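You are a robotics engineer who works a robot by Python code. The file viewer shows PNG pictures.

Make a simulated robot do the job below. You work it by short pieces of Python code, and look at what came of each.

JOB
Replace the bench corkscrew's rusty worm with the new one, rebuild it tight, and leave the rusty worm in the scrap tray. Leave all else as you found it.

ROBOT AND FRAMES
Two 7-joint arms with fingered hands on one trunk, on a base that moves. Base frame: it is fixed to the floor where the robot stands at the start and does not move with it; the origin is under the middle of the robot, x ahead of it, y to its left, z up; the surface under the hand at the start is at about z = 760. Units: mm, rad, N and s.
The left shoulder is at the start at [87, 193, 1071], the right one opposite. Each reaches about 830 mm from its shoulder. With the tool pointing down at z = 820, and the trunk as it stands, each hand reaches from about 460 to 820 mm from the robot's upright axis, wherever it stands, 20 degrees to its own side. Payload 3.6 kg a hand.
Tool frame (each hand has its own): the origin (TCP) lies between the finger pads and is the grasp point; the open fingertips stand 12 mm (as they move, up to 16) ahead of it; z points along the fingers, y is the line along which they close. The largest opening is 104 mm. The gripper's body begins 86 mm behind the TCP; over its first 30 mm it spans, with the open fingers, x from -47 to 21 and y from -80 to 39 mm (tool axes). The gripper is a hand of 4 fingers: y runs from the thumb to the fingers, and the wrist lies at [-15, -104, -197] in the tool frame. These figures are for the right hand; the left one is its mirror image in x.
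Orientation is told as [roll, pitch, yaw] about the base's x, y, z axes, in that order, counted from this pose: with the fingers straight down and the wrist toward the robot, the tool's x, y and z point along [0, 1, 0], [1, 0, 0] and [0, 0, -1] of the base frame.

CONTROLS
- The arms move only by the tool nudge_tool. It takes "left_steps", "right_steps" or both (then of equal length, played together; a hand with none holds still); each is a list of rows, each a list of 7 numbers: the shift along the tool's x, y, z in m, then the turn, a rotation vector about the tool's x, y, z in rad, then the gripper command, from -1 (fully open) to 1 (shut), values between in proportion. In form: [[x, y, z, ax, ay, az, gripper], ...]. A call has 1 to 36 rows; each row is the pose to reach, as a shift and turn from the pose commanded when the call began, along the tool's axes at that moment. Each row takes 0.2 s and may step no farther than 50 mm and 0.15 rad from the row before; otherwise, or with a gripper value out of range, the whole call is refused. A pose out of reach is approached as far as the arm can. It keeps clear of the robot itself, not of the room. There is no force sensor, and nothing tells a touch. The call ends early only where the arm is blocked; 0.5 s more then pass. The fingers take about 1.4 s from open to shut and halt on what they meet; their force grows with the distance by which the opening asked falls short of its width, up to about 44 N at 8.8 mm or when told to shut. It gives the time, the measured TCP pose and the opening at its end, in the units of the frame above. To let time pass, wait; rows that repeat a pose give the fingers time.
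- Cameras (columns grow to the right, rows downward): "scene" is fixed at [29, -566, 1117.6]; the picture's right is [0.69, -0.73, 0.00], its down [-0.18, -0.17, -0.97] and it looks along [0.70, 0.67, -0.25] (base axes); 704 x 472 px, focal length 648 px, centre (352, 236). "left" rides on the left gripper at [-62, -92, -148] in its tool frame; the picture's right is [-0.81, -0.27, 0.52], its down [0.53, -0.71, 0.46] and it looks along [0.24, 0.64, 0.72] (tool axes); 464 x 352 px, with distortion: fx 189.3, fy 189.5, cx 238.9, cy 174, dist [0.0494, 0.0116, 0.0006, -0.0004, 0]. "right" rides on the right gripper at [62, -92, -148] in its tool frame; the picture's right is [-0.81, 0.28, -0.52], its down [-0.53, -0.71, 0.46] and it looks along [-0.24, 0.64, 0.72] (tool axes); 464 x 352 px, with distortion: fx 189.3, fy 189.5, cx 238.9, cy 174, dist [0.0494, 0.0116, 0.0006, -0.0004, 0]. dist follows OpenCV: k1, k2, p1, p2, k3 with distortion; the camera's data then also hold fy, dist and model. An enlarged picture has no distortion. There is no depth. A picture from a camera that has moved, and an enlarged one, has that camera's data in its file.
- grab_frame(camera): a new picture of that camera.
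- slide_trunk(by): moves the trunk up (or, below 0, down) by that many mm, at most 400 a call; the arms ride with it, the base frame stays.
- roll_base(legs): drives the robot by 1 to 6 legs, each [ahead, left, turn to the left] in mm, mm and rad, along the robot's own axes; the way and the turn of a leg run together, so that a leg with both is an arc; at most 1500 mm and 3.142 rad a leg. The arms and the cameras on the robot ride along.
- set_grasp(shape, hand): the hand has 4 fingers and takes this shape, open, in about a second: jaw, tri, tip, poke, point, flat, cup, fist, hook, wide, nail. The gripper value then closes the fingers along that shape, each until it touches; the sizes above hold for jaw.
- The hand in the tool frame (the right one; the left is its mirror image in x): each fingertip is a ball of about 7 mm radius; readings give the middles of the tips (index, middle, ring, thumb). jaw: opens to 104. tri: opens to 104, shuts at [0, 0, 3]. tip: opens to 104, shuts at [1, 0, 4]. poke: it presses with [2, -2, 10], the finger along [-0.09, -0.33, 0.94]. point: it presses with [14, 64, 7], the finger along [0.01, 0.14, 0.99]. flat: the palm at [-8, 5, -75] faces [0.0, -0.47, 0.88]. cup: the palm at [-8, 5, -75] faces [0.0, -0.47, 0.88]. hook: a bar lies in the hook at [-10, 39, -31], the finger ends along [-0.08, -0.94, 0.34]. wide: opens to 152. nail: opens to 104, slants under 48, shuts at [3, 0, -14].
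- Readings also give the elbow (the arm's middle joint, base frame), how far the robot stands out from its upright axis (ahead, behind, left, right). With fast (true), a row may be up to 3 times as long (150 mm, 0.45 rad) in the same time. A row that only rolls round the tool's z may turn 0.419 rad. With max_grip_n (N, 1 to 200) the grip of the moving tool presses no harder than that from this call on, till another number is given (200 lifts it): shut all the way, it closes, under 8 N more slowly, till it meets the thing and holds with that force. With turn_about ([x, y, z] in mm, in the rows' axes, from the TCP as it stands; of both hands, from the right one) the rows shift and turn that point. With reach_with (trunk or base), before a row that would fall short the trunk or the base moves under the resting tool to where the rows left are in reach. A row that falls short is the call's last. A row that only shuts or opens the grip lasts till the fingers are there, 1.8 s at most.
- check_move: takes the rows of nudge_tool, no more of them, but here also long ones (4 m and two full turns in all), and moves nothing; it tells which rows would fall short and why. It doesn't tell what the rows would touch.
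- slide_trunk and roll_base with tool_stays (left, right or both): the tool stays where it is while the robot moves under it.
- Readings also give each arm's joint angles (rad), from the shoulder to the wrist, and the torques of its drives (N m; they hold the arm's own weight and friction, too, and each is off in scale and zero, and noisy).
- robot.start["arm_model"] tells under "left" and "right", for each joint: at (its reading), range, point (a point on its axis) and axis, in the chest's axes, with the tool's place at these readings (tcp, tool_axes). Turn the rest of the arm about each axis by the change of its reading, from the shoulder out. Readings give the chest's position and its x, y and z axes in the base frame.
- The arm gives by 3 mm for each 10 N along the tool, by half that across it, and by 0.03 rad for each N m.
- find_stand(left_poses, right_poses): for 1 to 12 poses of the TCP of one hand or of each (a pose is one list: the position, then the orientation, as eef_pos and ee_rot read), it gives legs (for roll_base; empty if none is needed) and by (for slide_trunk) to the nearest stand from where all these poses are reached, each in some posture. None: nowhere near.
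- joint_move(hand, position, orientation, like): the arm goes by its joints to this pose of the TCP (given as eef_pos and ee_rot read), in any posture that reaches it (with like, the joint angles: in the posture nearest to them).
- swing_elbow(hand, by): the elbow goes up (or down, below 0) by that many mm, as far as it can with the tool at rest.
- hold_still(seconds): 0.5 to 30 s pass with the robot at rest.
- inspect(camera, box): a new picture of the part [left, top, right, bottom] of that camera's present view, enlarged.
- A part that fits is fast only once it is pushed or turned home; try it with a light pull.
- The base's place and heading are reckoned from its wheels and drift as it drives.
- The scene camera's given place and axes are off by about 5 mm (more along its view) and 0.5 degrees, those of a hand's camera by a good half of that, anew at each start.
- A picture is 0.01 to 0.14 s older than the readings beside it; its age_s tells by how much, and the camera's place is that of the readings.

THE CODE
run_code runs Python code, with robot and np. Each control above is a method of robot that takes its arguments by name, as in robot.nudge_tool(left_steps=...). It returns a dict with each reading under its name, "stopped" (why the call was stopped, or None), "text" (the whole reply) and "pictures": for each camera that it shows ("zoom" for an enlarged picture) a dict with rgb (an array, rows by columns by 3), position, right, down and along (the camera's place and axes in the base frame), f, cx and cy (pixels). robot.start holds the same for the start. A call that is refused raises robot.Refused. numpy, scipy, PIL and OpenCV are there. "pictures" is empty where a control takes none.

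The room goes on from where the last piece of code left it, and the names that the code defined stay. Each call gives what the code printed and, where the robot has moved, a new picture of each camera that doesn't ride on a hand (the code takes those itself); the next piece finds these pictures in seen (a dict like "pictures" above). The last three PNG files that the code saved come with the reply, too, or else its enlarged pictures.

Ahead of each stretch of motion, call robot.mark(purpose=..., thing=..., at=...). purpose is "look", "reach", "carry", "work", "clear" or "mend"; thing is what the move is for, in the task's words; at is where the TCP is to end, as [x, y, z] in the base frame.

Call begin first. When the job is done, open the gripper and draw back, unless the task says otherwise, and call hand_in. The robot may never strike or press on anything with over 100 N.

Request:
begin()

```text
The code runs in /workdir/runs/start0.
time: 0.0
left_eef_pos: [530.6, 275.5, 1054.2]
left_ee_rot: [0.0, 0.001, 0.0]
left_width: 103.8
left_shape: jaw
left_fingertips: [[-6.8, 58.5, 2.6], [10.7, 58.8, 4.1], [27.9, 59.9, -0.5], [-0.4, -58.8, 1.8]]
left_joint angles: [1.822, 0.831, -0.41, 1.902, 1.049, -2.011, 0.578]
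left_joint torques: [13.85, 3.0, 4.38, 1.26, -0.32, 0.55, -0.02]
left_elbow: [302.9, 416.2, 1022.5]
right_eef_pos: [432.4, -200.9, 1124.3]
right_ee_rot: [0.001, 0.001, 0.001]
right_width: 103.6
right_shape: jaw
right_fingertips: [[5.6, 57.9, 3.0], [-11.1, 58.8, 3.2], [-28.1, 58.8, -0.3], [0.3, -59.7, 2.5]]
right_joint angles: [2.389, 0.939, -0.852, 2.103, -1.606, 2.011, -2.075]
right_joint torques: [10.48, -1.49, 4.12, -2.13, -0.63, -0.42, 0.13]
right_elbow: [278.0, -431.8, 1132.9]
trunk travel left (down, up): [-300.0, 236.0]
robot x, y, heading: [0.4, 0.1, 0.004]
stands out: [606.0, 284.0, 494.0, 507.0]
chest position: [70.2, -0.6, 1081.9]
chest axes: [[0.8266, 0.0, -0.5628], [0.0, 1.0, 0.0], [0.5628, 0.0, 0.8266]]
at 0 s; pictures: scene
```

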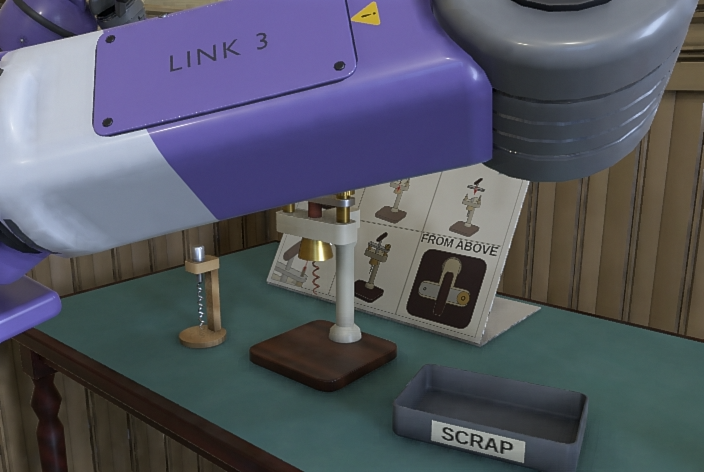

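```python
from PIL import Image
import json
print(robot.start.keys())
print(robot.start['arm_model'])
def save(p,name):
    Image.fromarray(np.asarray(p['rgb']).astype(np.uint8)).save(name)
L=robot.grab_frame(camera='left'); R=robot.grab_frame(camera='right')
print(L['text']); print(L['pictures'].keys())
for k,v in L['pictures']['left'].items():
    if k!='rgb': print(k,v)
for k,v in R['pictures']['right'].items():
    if k!='rgb': print(k,v)
save(L['pictures']['left'],'l.png'); save(R['pictures']['right'],'r.png')
z=robot.inspect(camera='scene',box=[250,160,550,360])
save(z['pictures']['zoom'],'z.png')
for k,v in z['pictures']['zoom'].items():
    print(k,v if k!='rgb' else v.shape)
```

```text
dict_keys(['stopped', 'text', 'time', 'left_eef_pos', 'left_ee_rot', 'left_width', 'left_shape', 'left_fingertips', 'left_joint angles', 'left_joint torques', 'left_elbow', 'right_eef_pos', 'right_ee_rot', 'right_width', 'right_shape', 'right_fingertips', 'right_joint angles', 'right_joint torques', 'right_elbow', 'trunk travel left (down, up)', 'robot x, y, heading', 'stands out', 'chest position', 'chest axes', 'pictures', 'arm_model'])
{'left': {'at': [1.82247, 0.8299, -0.40998, 1.90171, 1.04877, -2.0101, 0.57788], 'range': [[-1.15192, 2.96706], [-0.40143, 2.56563], [-2.56563, 2.56563], [0.03491, 2.51327], [-2.86234, 2.86234], [-2.00713, 2.00713], [-3.00197, 3.00197]], 'point': [[20.0, 124.6, 0.0], [20.0, 192.6, 0.0], [81.2, 261.7, 15.7], [225.6, 415.0, 80.5], [229.5, 387.2, 173.0], [198.3, 290.5, 340.4], [250.4, 290.5, 322.7]], 'axis': [[0.0, -1.0, 0.0], [-0.2491, 0.0, 0.9685], [-0.6536, -0.7379, -0.1681], [0.7547, -0.619, -0.2175], [0.159, 0.4942, -0.8547], [-0.1753, -0.8378, -0.5171], [-0.947, -0.0001, 0.3213]], 'slides': [False, False, False, False, False, False, False],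 'tcp': [395.7, 275.5, 236.1], 'tool_axes': [[-0.0002, 1.0, -0.0003], [0.8265, 0.0003, 0.5629], [0.5629, -0.0001, -0.8265]]}, 'right': {'at': [2.38953, 0.93829, -0.85155, 2.1033, -1.60623, 2.00992, -2.0745], 'range': [[-1.15192, 2.96706], [-0.40143, 2.56563], [-2.56563, 2.56563], [0.03491, 2.51327], [-2.86234, 2.86234], [-2.00713, 2.00713], [-3.00197, 3.00197]], 'point': [[20.0, -124.6, 0.0], [20.0, -192.6, 0.0], [57.8, -268.1, 40.4], [144.1, -431.3, 160.8], [129.0, -371.9, 235.5], [77.6, -216.7, 343.3], [129.7, -216.7, 325.6]], 'axis': [[0.0, -1.0, 0.0], [0.7303, 0.0, -0.6831], [0.4038, -0.8065, 0.4317], [-0.9124, -0.3895, 0.1258], [-0.2625, 0.7926, 0.5503], [-0.2816, 0.4826, -0.8294], [0.947, 0.0003, -0.3214]], 'slides': [False, False, False, False, False, False, False], 'tcp': [275.0, -201.6, 239.1], 'tool_axes': [[-0.0003, 1.0, -0.0001], [0.8265, 0.0003, 0.5629], [0.5629, 0.0001, -0.8265]]}}
taken
dict_keys(['left'])
position [ 436.8  213.  1202.8]
right [-0.2753 -0.8096 -0.5184]
down [-0.7135  0.5334 -0.4543]
along [ 0.6444  0.2448 -0.7245]
f 189.3
cx 238.9
cy 174.0
fy 189.5
dist [ 0.0494  0.0116  0.0006 -0.0004  0.    ]
model radial
age_s 0.052
position [ 339.5 -139.6 1274.3]
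right [ 0.2762 -0.8098  0.5177]
down [-0.7133 -0.5337 -0.4542]
along [ 0.6441 -0.2439 -0.7251]
f 189.3
cx 238.9
cy 174.0
fy 189.5
dist [ 0.0494  0.0116  0.0006 -0.0004  0.    ]
model radial
age_s 0.033
position [  29.  -566.  1117.6]
right [ 0.6881 -0.7256  0.    ]
down [-0.1836 -0.1741 -0.9674]
along [ 0.702   0.6657 -0.2531]
f 1521.6
cx 239.4
cy 179.7
age_s 0.122
rgb (472, 704, 3)
at 0 s; pictures: l.png, r.png, z.png
```

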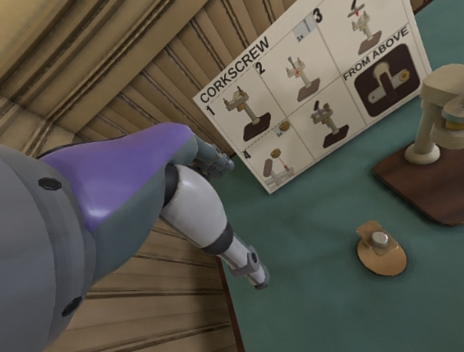

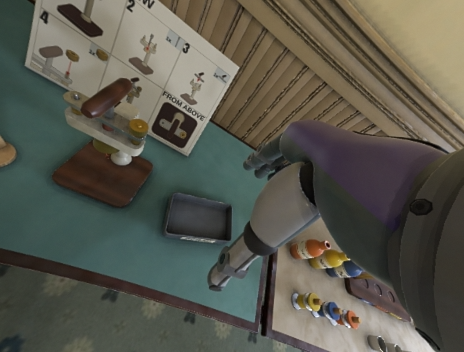

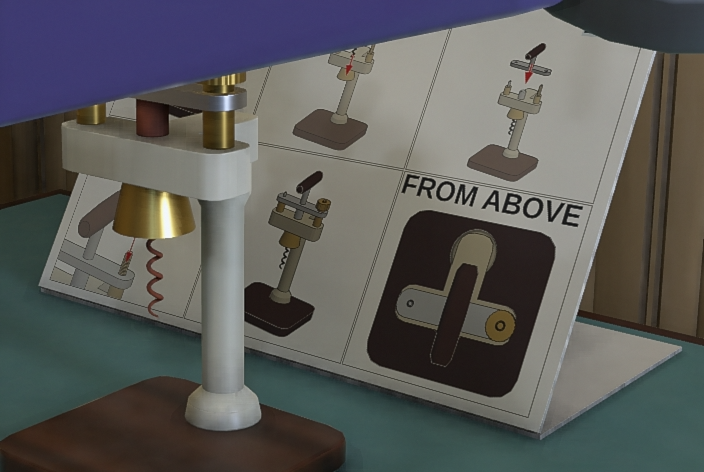

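```python
def zoom(cam,box,name):
    z=robot.inspect(camera=cam,box=box)['pictures']['zoom']; save(z,name); return z
zl1=zoom('left',[190,0,440,200],'a.png')
zr1=zoom('right',[30,50,190,210],'b.png')
zr2=zoom('right',[10,0,250,170],'c.png')
```

```text
at 0 s; pictures: a.png, b.png, c.png
```

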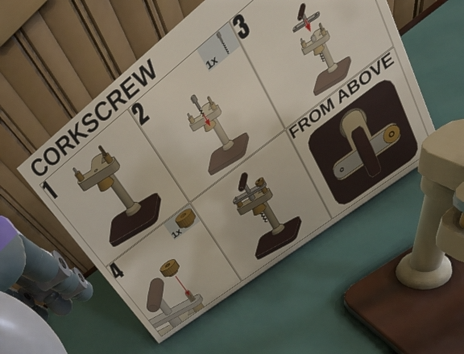

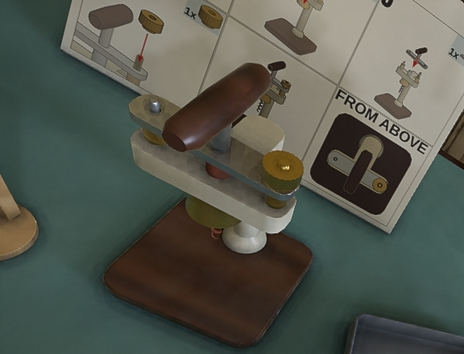

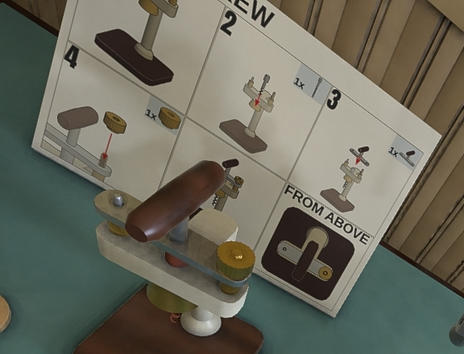

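```python
def big(p,name,s=2):
    im=Image.fromarray(np.asarray(p['rgb']).astype(np.uint8)); im=im.resize((int(im.width*s),int(im.height*s)),Image.LANCZOS); im.save(name)
def zoom(cam,box,name,s=2):
    z=robot.inspect(camera=cam,box=box)['pictures']['zoom']; big(z,name,s); return z
zoom('left',[250,10,350,110],'a.png')
zoom('left',[235,100,335,190],'b.png')
zr3=zoom('right',[55,70,160,175],'c.png')
```

```text
at 0 s; pictures: a.png, b.png, c.png
```

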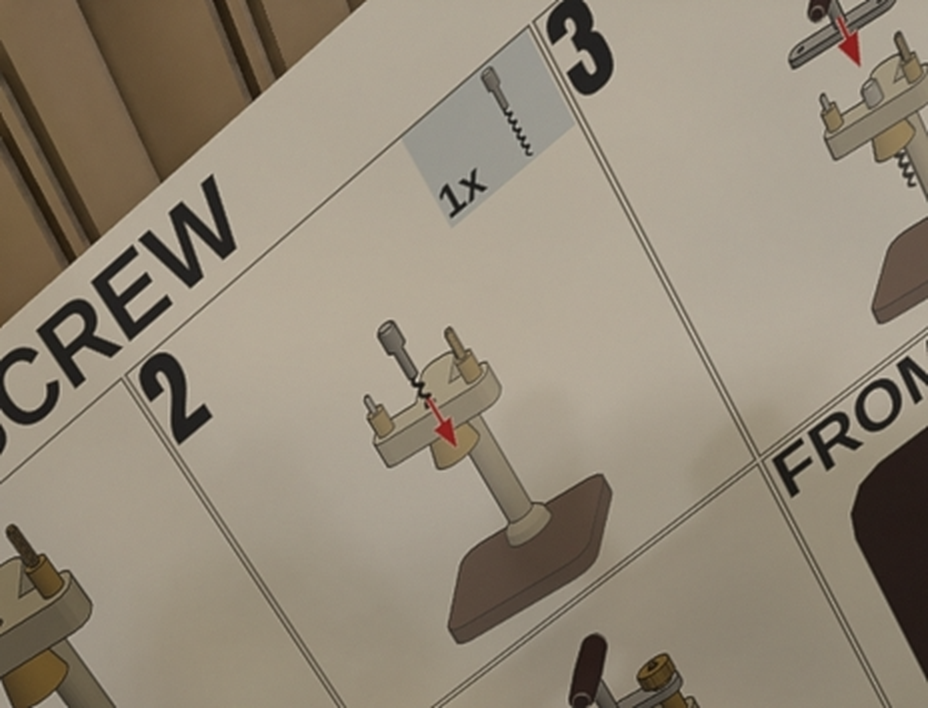

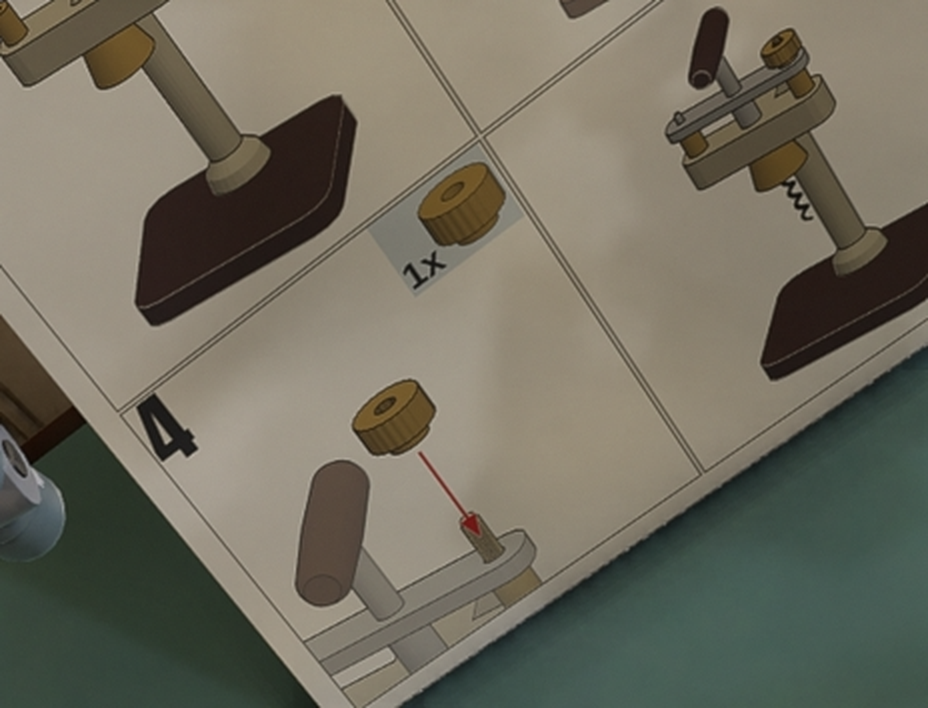

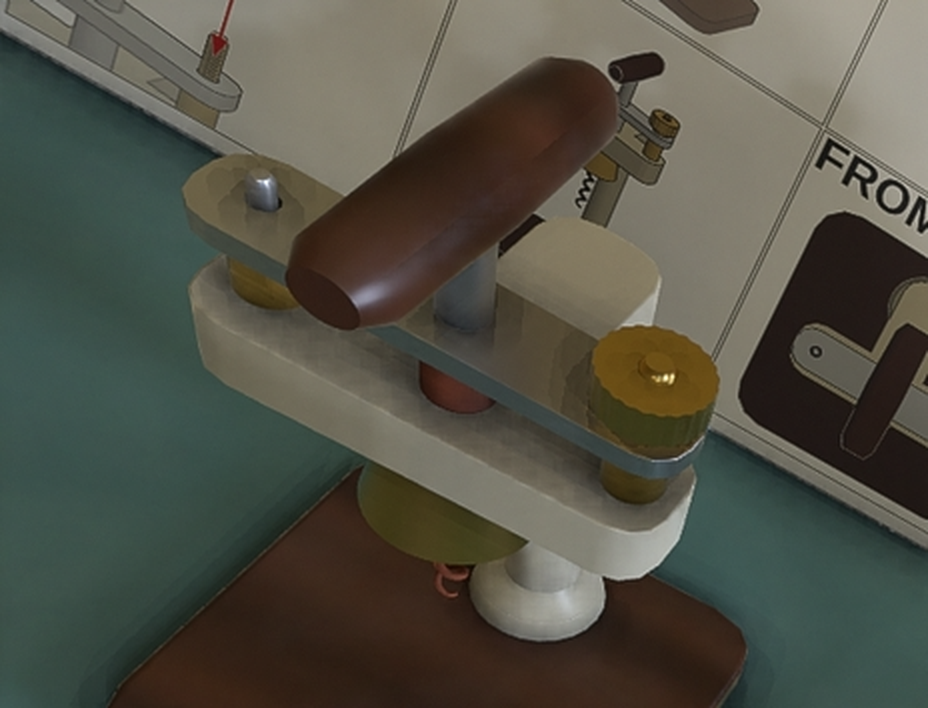

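```python
zs1=zoom('scene',[140,230,280,360],'a.png',1.5)
zs2=zoom('scene',[260,180,390,290],'b.png',1.5)
zl3=zoom('left',[340,200,430,290],'c.png')
```

```text
at 0 s; pictures: a.png, b.png, c.png
```

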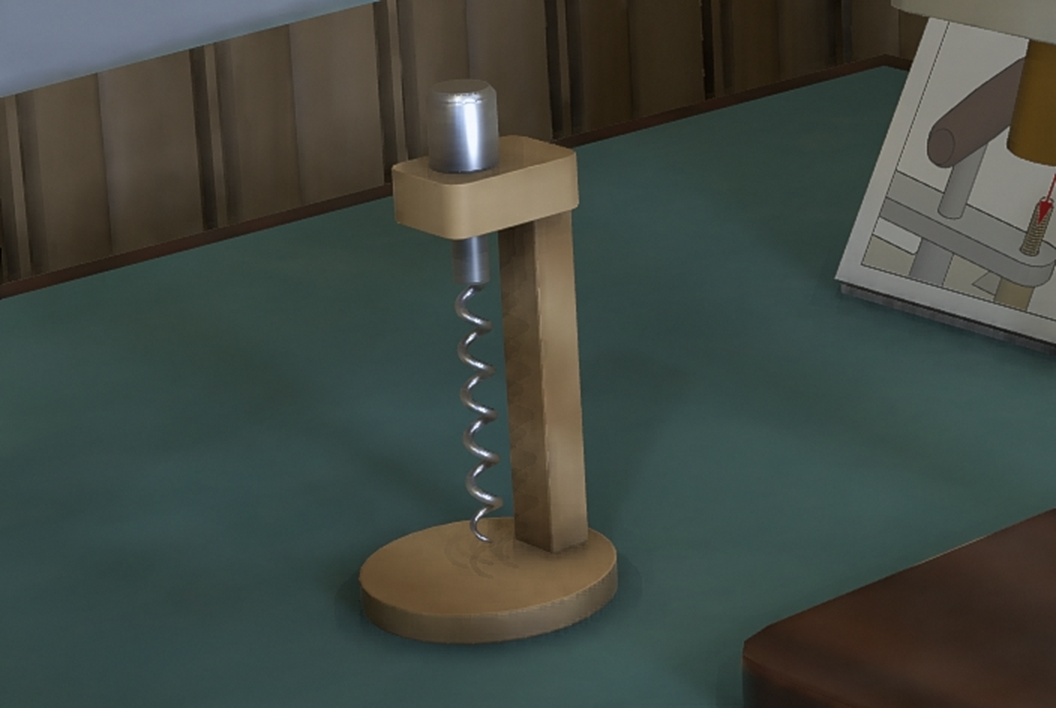

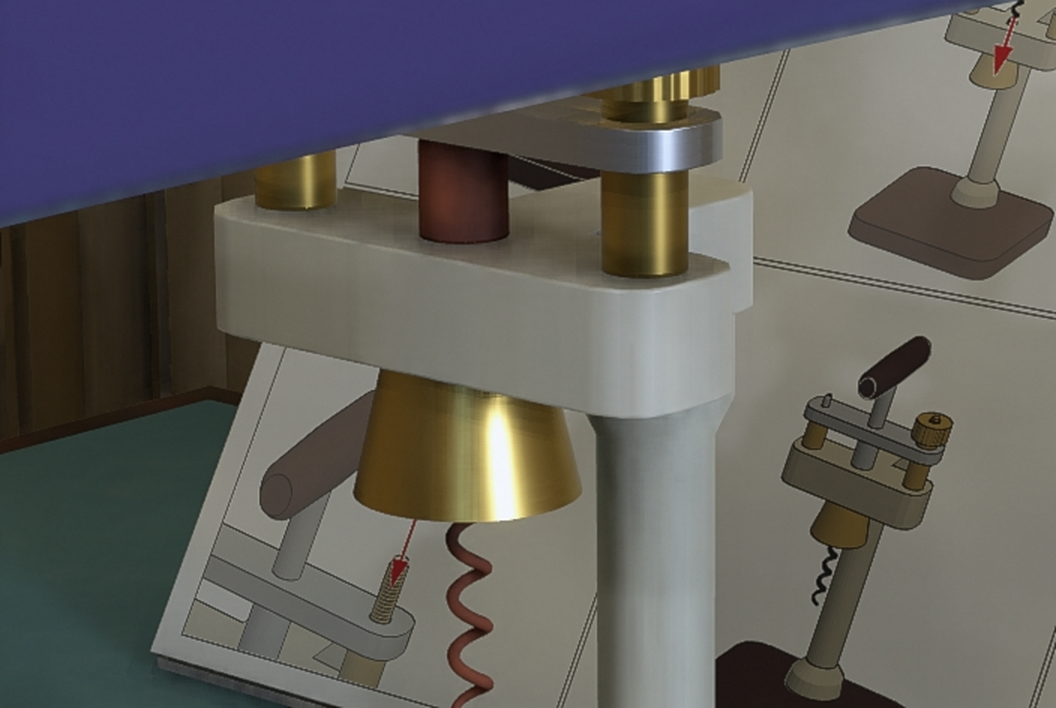

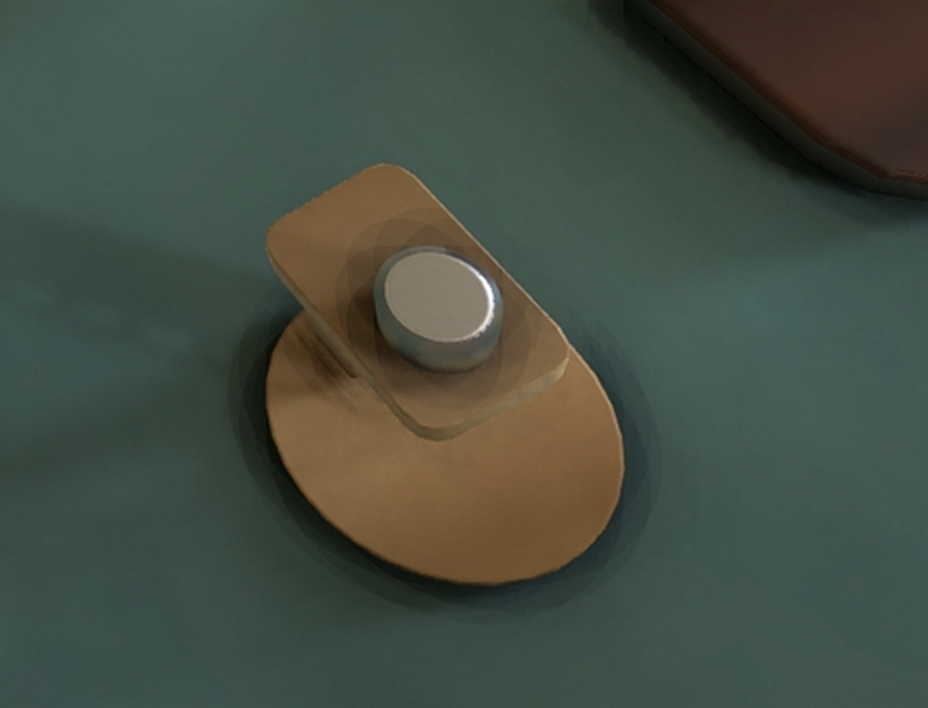

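```python
import cv2
from scipy.spatial.transform import Rotation as Rot
np.set_printoptions(precision=1,suppress=True,linewidth=160)
def ray(p,U,V,s=1):
    u=(U+0.5)/s-0.5; v=(V+0.5)/s-0.5
    fy=p.get('fy',p['f'])
    if 'dist' in p and p['dist'] is not None and np.any(np.asarray(p['dist'])!=0):
        K=np.array([[p['f'],0,p['cx']],[0,fy,p['cy']],[0,0,1.]])
        x,y=cv2.undistortPoints(np.array([[[u,v]]],float),K,np.asarray(p['dist'],float))[0,0]
    else:
        x=(u-p['cx'])/p['f']; y=(v-p['cy'])/fy
    d=np.asarray(p['along'])+x*np.asarray(p['right'])+y*np.asarray(p['down'])
    return np.asarray(p['position'],float),d/np.linalg.norm(d)
def tri(*rays):
    A=np.zeros((3,3));b=np.zeros(3)
    for o,d in rays:
        M=np.eye(3)-np.outer(d,d);A+=M;b+=M@o
    X=np.linalg.solve(A,b)
    return X,[round(float(np.linalg.norm(np.cross(X-o,d))),1) for o,d in rays]
def atz(r,z):
    o,d=r; return o+d*(z-o[2])/d[2]
def proj(p,X,s=1):
    X=np.asarray(X,float)-np.asarray(p['position'])
    z=X@np.asarray(p['along']); x=X@np.asarray(p['right'])/z; y=X@np.asarray(p['down'])/z
    fy=p.get('fy',p['f'])
    if 'dist' in p and p['dist'] is not None:
        k1,k2,p1,p2,k3=p['dist']; r2=x*x+y*y; c=1+k1*r2+k2*r2*r2+k3*r2**3
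        x,y=x*c+2*p1*x*y+p2*(r2+2*x*x), y*c+p1*(r2+2*y*y)+2*p2*x*y
    return np.array([(p['f']*x+p['cx']+0.5)*s-0.5,(fy*y+p['cy']+0.5)*s-0.5])
print({k:v for k,v in zr3.items() if k!='rgb'})
S0=robot.start['pictures']['scene']; L0=L['pictures']['left']; R0=R['pictures']['right']
print('new worm top',tri(ray(zs1,462,87,1.5),ray(zl3,438,296,2)))
print('stand base', tri(ray(zs1,488,565,1.5),ray(zl3,445,435,2)))
print('rusty base',tri(ray(zs2,464,231,1.5),ray(zr3,460,385,2)))
print('post R base',tri(ray(zs2,645,266,1.5),ray(zr3,634,478,2)))
print('post L base',tri(ray(zs2,296,200,1.5),ray(zr3,268,283,2)))
print('col base',tri(ray(S0,345,335),ray(zr3,538,600,2)))
for n,(a,b) in dict(t1=((427,365),(171,192)),t2=((589,395),(233,205)),t3=((393,403),(163,233))).items():
    print(n,tri(ray(S0,*a),ray(R0,*b)))
zl4=zoom('left',[364,50,464,170],'a.png')
zr4=zoom('right',[150,175,250,255],'b.png')
zs4=zoom('scene',[230,280,620,472],'c.png',1.5)
```

```text
{'position': array([ 339.5, -139.6, 1274.3]), 'right': array([ 0.3, -0.8,  0.5]), 'down': array([-0.7, -0.5, -0.5]), 'along': array([ 0.6, -0.2, -0.7]), 'f': 654.9, 'cx': 667.6, 'cy': 350.9, 'age_s': 0.033}
new worm top (array([495.8, 168.5, 881.9]), [3.5, 3.5])
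stand base (array([493.3, 168.6, 754.8]), [4.6, 4.6])
rusty base (array([563.5,   8.1, 937.8]), [3.1, 3.1])
post R base (array([566.5, -38.6, 938.1]), [2.4, 2.4])
post L base (array([560.8,  55.7, 937.2]), [4.1, 4.1])
col base (array([612.8,   5.9, 764. ]), [3.9, 3.9])
t1 (array([ 593.9, -145.7,  776.2]), [4.7, 4.7])
t2 (array([ 650.5, -322.5,  783.5]), [1.5, 1.5])
t3 (array([ 487.9, -182.7,  784.1]), [4.4, 4.4])
at 0 s; pictures: a.png, b.png, c.png
```

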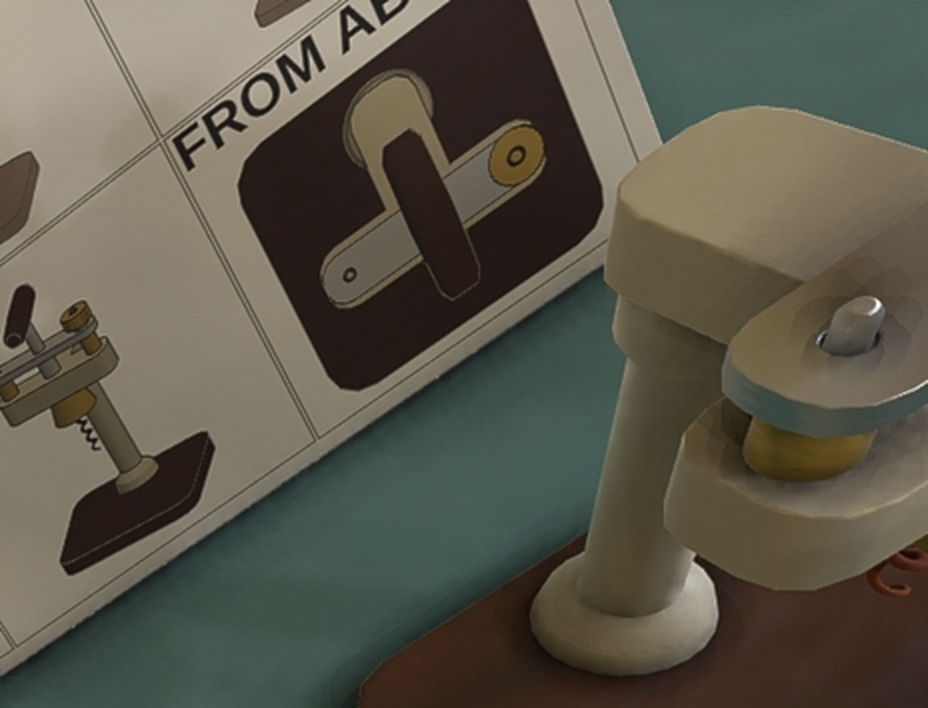

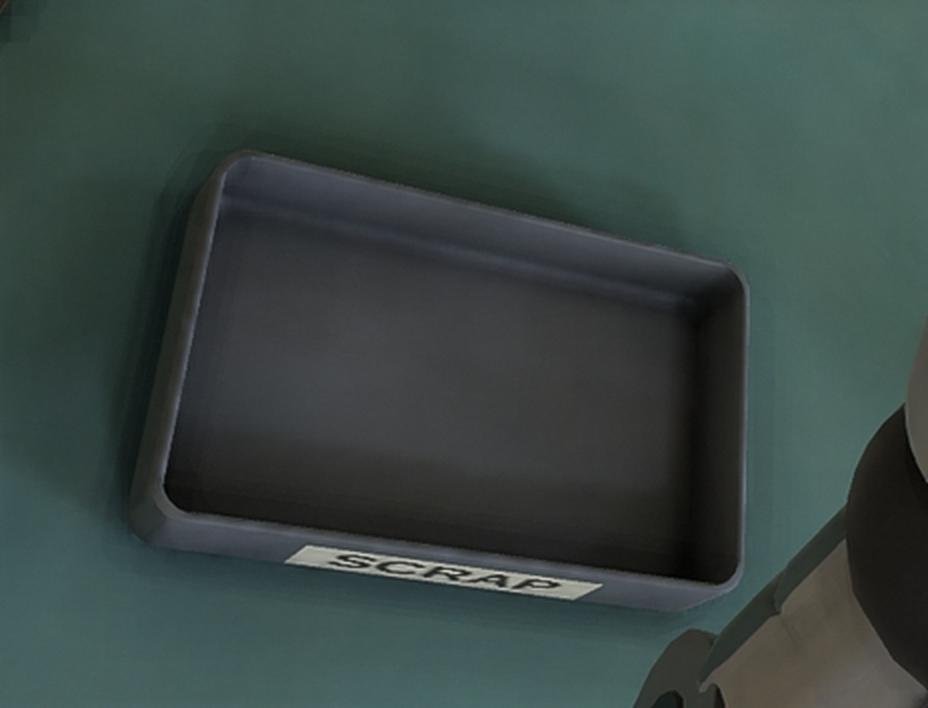

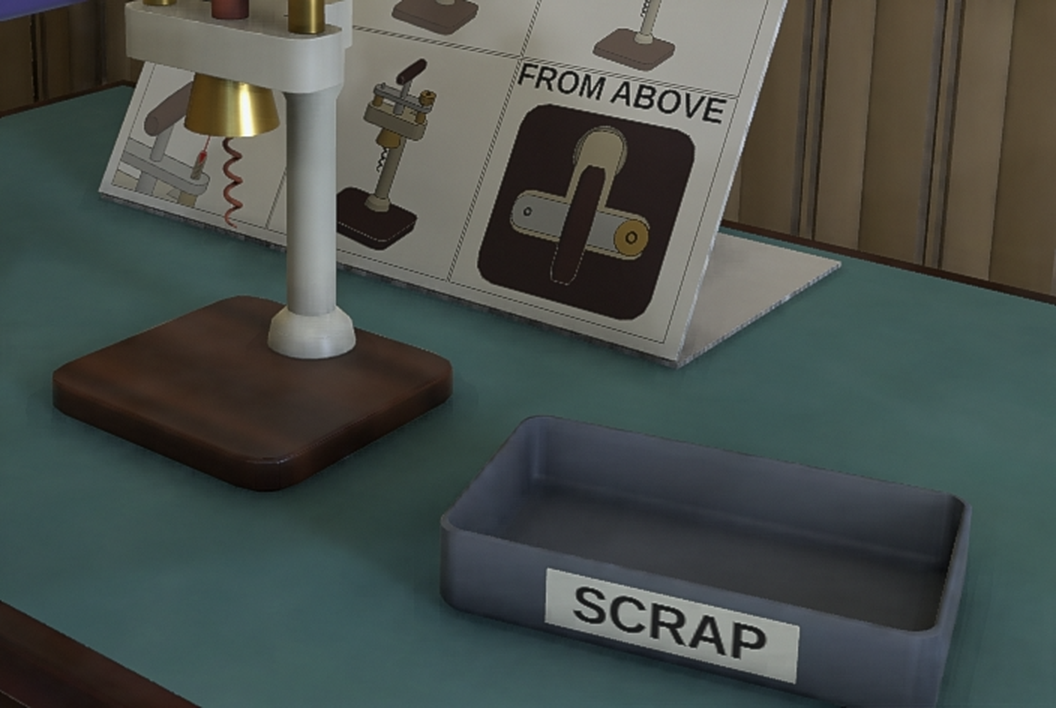

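```python
R0m=np.array([[0,1,0],[1,0,0],[0,0,-1.]]).T  # columns: tool axes in base
def Rof(rpy): return Rot.from_euler('xyz',rpy).as_matrix()@R0m
def rpy_of(Rm): return Rot.from_matrix(Rm@R0m.T).as_euler('xyz')
AM=robot.start['arm_model']
def fk_chest(h,q):
    m=AM[h]; Rr=np.eye(3); t=np.zeros(3); pts=[]; axs=[]
    for i in range(7):
        p=np.array(m['point'][i]); a=np.array(m['axis'][i]); a=a/np.linalg.norm(a)
        pts.append(Rr@p+t); axs.append(Rr@a)
        Ri=Rot.from_rotvec(a*(q[i]-m['at'][i])).as_matrix()
        t=Rr@(p-Ri@p)+t; Rr=Rr@Ri
    return Rr@np.array(m['tcp'])+t, Rr@np.array(m['tool_axes']).T, pts, axs
def fk(h,q,st):
    C=np.array(st['chest axes']).T; c=np.array(st['chest position'])
    p,Rm,pts,axs=fk_chest(h,q)
    return C@p+c, C@Rm, [C@x+c for x in pts],[C@a for a in axs]
st=robot.start
print(fk('right',st['right_joint angles'],st)[:2])
# handle and nut guesses from the right camera
for n,uv,z in [('nut top',(656,371),984),('pinL top',(261,178),975)]:
    print(n,atz(ray(zr3,*uv,2),z))
def on_vertical(r,xy):
    o,d=r; t=((np.array(xy)-o[:2])@d[:2])/(d[:2]@d[:2]); return o+t*d
print('pin top LR',tri(ray(zr3,261,178,2),ray(zl4,864,307,2)))
print('pin base LR',tri(ray(zr3,265,202,2),ray(zl4,848,343,2)))
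print('col LR',tri(ray(zr3,538,600,2),ray(zl4,624,622,2)))
print('nut',on_vertical(ray(zr3,656,371,2),(566.5,-38.6)),on_vertical(ray(zr3,657,360,2),(566.5,-38.6)))
print('stem base',on_vertical(ray(zr3,465,315,2),(563.5,8.1)))
for n,uv in [('hnear',(322,295)),('hfar',(590,85))]:
    o,d=ray(zr3,*uv,2)
    for z in (1000,1005,1010,1015): print(n,atz((o,d),z))
def rows_to(h,st,poses,grip):
    p0=np.array(st[h+'_eef_pos']); Rm0=Rof(st[h+'_ee_rot']); out=[]
    for p,Rm in poses:
        out.append(list(Rm0.T@(np.array(p)-p0)/1000)+list(Rot.from_matrix(Rm0.T@Rm).as_rotvec())+[grip])
    return out
for sg in (1,-1):
    poses=[((566,-39,982),Rof([0,0,sg*a])) for a in np.arange(0,3.1,0.2)]
    print(robot.check_move(right_steps=rows_to('right',st,poses,0))['text'])
```

```text
(array([ 432. , -202.7, 1124.4]), array([[ 0.,  1., -0.],
       [ 1., -0., -0.],
       [-0., -0., -1.]]))
nut top [564.5 -36.8 984. ]
pinL top [556.8  56.5 975. ]
pin top LR (array([549.5,  49.6, 985.6]), [0.3, 0.3])
pin base LR (array([549.8,  49.7, 977.5]), [0.0, 0.0])
col LR (array([608. ,   6.8, 768.5]), [0.8, 0.8])
nut [565.5 -36.3 982.8] [565.3 -36.  986.9]
stem base [562.   10.3 964.4]
hnear [ 521.2   13.3 1000. ]
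hnear [ 517.9   10.5 1005. ]
hnear [ 514.6    7.7 1010. ]
hnear [ 511.3    4.9 1015. ]
hfar [ 619.7   19.9 1000. ]
hfar [ 614.6   17.  1005. ]
hfar [ 609.5   14.1 1010. ]
hfar [ 604.4   11.2 1015. ]
right hand would fall short: row 6, 7, 8, 9, 10, 11, 12, 13, 14, 15, 16 (row 6: joint 7 at its end (1 is at the shoulder); short by 1.0 mm and 0.07 rad; no clear posture reaches the last pose from here; it does with the base 100.0 mm ahead and 0.0 to the left; it does with the tool turned by [-0.07, -0.524, 0.0] rad about the base axes; with reach_with the robot looks for a place from which the rows are in reach)
right fingertips at the last pose, as now bent (base frame): [[508.0, -38.0, 979.0], [509.0, -21.0, 978.0], [511.0, -4.0, 982.0], [624.0, -48.0, 980.0]]
right hand would fall short: row 12, 13, 14, 15, 16 (row 12: joint 3, 6 at its end (1 is at the shoulder); short by 1.0 mm and 0.07 rad; no clear posture reaches the last pose from here; it does with the base 100.0 mm ahead and 0.0 to the left; it does with the tool turned by [0.07, -0.524, 0.0] rad about the base axes; with reach_with the robot looks for a place from which the rows are in reach)
right fingertips at the last pose, as now bent (base frame): [[509.0, -54.0, 979.0], [506.0, -37.0, 978.0], [503.0, -21.0, 982.0], [624.0, -32.0, 980.0]]
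at 0 s; pictures: scene
```

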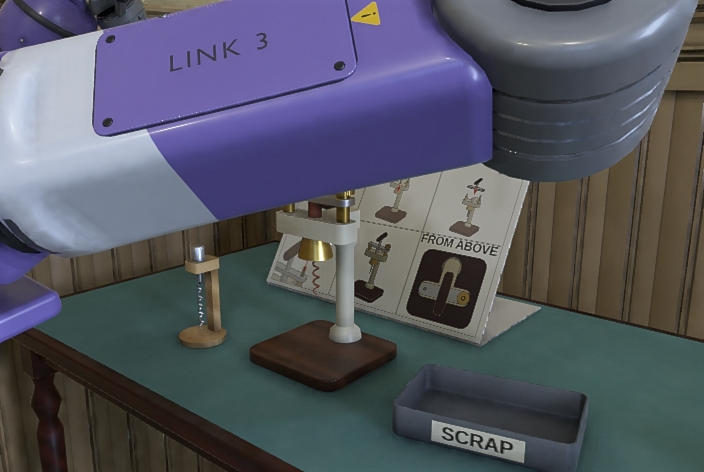

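```python
from scipy.spatial.transform import Slerp
ST=dict(robot.start)
CMD={h:(np.array(ST[h+'_eef_pos'],float),Rof(ST[h+'_ee_rot'])) for h in ('left','right')}
GR={'left':-1.,'right':-1.}
def gcmd(w): return float(np.clip(1-2*w/104.,-1,1))
def upd(r):
    global ST
    ST={k:v for k,v in r.items() if k!='pictures'}
    return r
def show(h):
    print('t',ST['time'],'stopped',ST['stopped'],h,'pos',ST[h+'_eef_pos'],'rot',ST[h+'_ee_rot'],'w',ST[h+'_width'],'| cmd',CMD[h][0],np.round(rpy_of(CMD[h][1]),3).tolist())
    print('   tips',ST[h+'_fingertips'],'q',ST[h+'_joint angles'],'tau',ST[h+'_joint torques'])
def mkrows(h,seq):
    p0,Rm0=CMD[h]
    return [[float(x) for x in list(Rm0.T@(np.array(p)-p0)/1000)+list(Rot.from_matrix(Rm0.T@Rm).as_rotvec())+[g]] for p,Rm,g in seq]
def seg(a,b,n=None,v=35,w=0.12,ease=True):
    (p0,Ra,g0),(p1,Rb,g1)=a,b; p0=np.array(p0,float);p1=np.array(p1,float)
    ang=Rot.from_matrix(Ra.T@Rb).magnitude(); d=np.linalg.norm(p1-p0)
    k=1.3 if ease else 1
    if n is None: n=int(max(1,np.ceil(k*d/v),np.ceil(k*ang/w)))
    sl=Slerp([0,1],Rot.from_matrix([Ra,Rb])); out=[]
    for i in range(1,n+1):
        s=i/n
        if ease: s=0.5*s+0.5*(3*s*s-2*s**3)
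        s=min(s,1.)
        out.append((p0+(p1-p0)*s,sl(s).as_matrix(),g0+(g1-g0)*s))
    return out
def cur(h): return (CMD[h][0].copy(),CMD[h][1].copy(),GR[h])
def play(right=None,left=None,**kw):
    seqs={h:list(s) for h,s in (('right',right),('left',left)) if s}
    n=max(len(s) for s in seqs.values())
    for s in seqs.values(): s+= [s[-1]]*(n-len(s))
    for i in range(0,n,36):
        args={h+'_steps':mkrows(h,s[i:i+36]) for h,s in seqs.items()}
        r=upd(robot.nudge_tool(**args,**kw))
        for h,s in seqs.items():
            e=s[i:i+36][-1]; CMD[h]=(np.array(e[0],float),e[1]); GR[h]=e[2]
        if r['stopped']:
            print('STOPPED',r['stopped'],r['text']); 
            for h in seqs: CMD[h]=(np.array(r[h+'_eef_pos'],float),Rof(r[h+'_ee_rot']))
            break
    return r
def check(h,seq):
    return robot.check_move(**{h+'_steps':mkrows(h,seq)})['text']
def Y(a): return Rof([0,0,a])
PICS={}
def snap(cam,name,s=2):
    r=robot.grab_frame(camera=cam); p=r['pictures'][cam]; p['st']=dict(ST); p['cam']=cam; p['s']=s; PICS[name]=p; big(p,name+'.png',s); return p
def zm(cam,box,name,s=2):
    p=robot.inspect(camera=cam,box=[int(round(b)) for b in box])['pictures']['zoom']; p['st']=dict(ST); p['cam']=cam; p['s']=s; PICS[name]=p; big(p,name+'.png',s); return p
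def zat(cam,X,half,name,s=2):
    p=robot.grab_frame(camera=cam)['pictures'][cam]; u,v=proj(p,X); H,W=p['rgb'].shape[:2]
    hw=half*W/H
    u=np.clip(u,hw,W-hw); v=np.clip(v,half,H-half)
    return zm(cam,[u-hw,v-half,u+hw,v+half],name,s)
for n,p,c,s in [('zs1',zs1,'scene',1.5),('zs2',zs2,'scene',1.5),('zs4',zs4,'scene',1.5),('zl3',zl3,'left',2),('zl4',zl4,'left',2),('zr3',zr3,'right',2),('zr4',zr4,'right',2),('zl1',zl1,'left',1),('zr1',zr1,'right',1),('zr2',zr2,'right',1),('S0',S0,'scene',1),('L0',L0,'left',1),('R0',R0,'right',1)]:
    p['st']=dict(ST); p['cam']=c; p['s']=s; PICS[n]=p
robot.mark(purpose='reach',thing='brass nut of the corkscrew',at=[553,-43,990])
upd(robot.set_grasp(shape='tri',hand='right')); show('right')
play(right=seg(cur('right'),((515,-100,1085),Y(-0.2),gcmd(60)))); show('right')
snap('right','r1'); zat('right',(550,3,985),45,'r1z')
```

```text
t 0.9 stopped None right pos [432.4, -201.0, 1124.3] rot [0.001, 0.001, 0.001] w 101.9 | cmd [ 432.4 -200.9 1124.3] [0.001, 0.001, 0.001]
   tips [[9.5, 58.2, 2.8], [-9.3, 59.5, 4.7], [-25.6, -8.3, -50.5], [0.3, -59.7, 2.5]] q [2.389, 0.939, -0.852, 2.103, -1.606, 2.011, -2.075] tau [10.11, -1.66, 3.86, -2.23, -0.59, -0.41, 0.06]
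t 2.6 stopped None right pos [514.0, -101.3, 1086.0] rot [0.001, 0.0, -0.199] w 58.3 | cmd [ 515. -100. 1085.] [0.0, 0.0, -0.2]
   tips [[7.7, 35.2, 4.1], [-9.0, 37.0, 4.3], [-24.8, -6.7, -55.1], [0.8, -35.9, 3.1]] q [2.585, 0.632, -1.356, 1.89, -1.758, 1.817, -1.758] tau [13.1, -0.57, 5.57, -1.43, -0.83, -0.29, 0.14]
at 3 s; pictures: scene, r1.png, r1z.png
```

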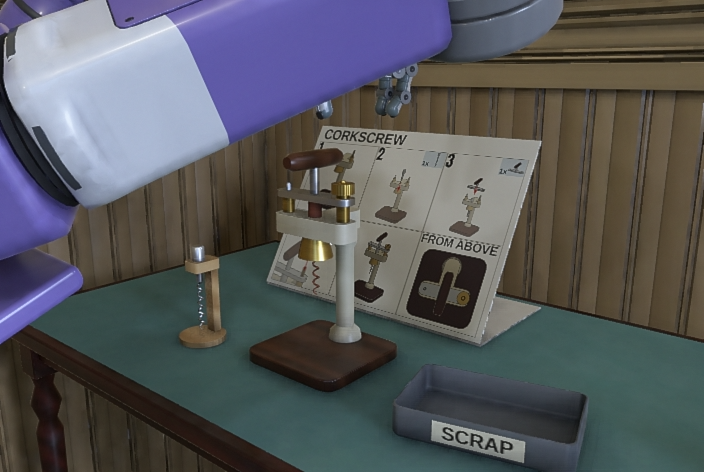

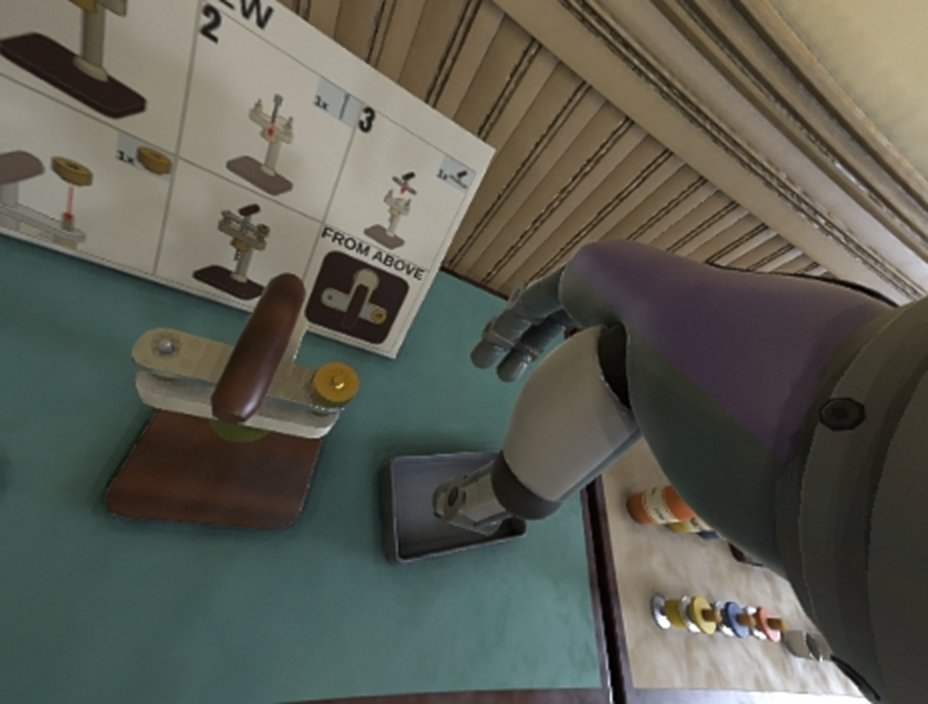

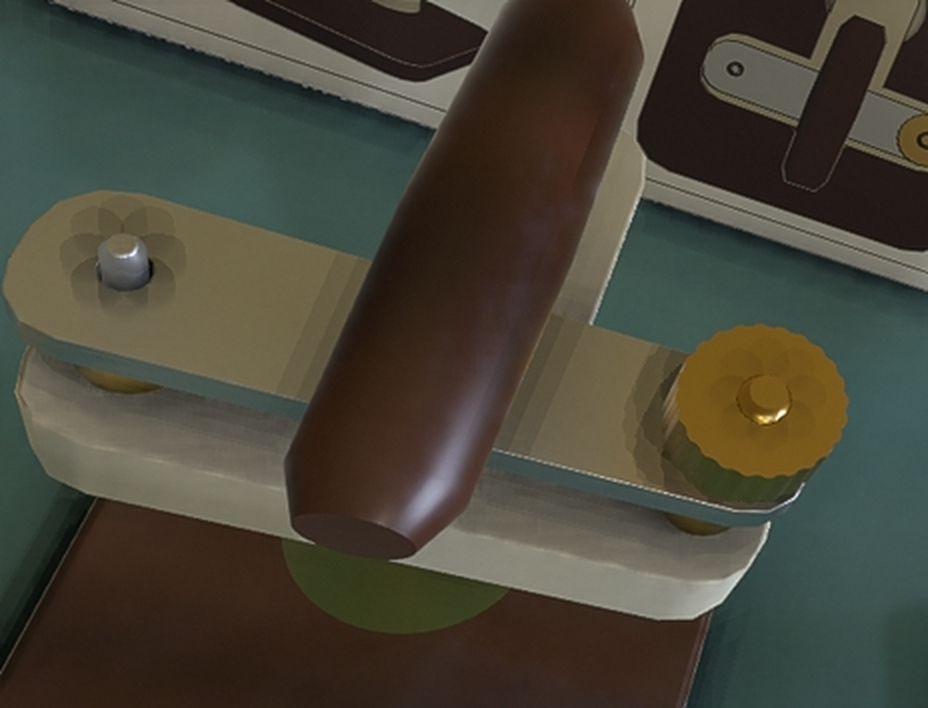

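```python
zm('scene',[262,140,382,220],'s1a',1.5)
zm('scene',[300,50,435,140],'s1b',1.5)
zm('scene',[290,115,560,296],'s1c',1.5)
```

```text
at 3 s; pictures: s1a.png, s1b.png, s1c.png
```

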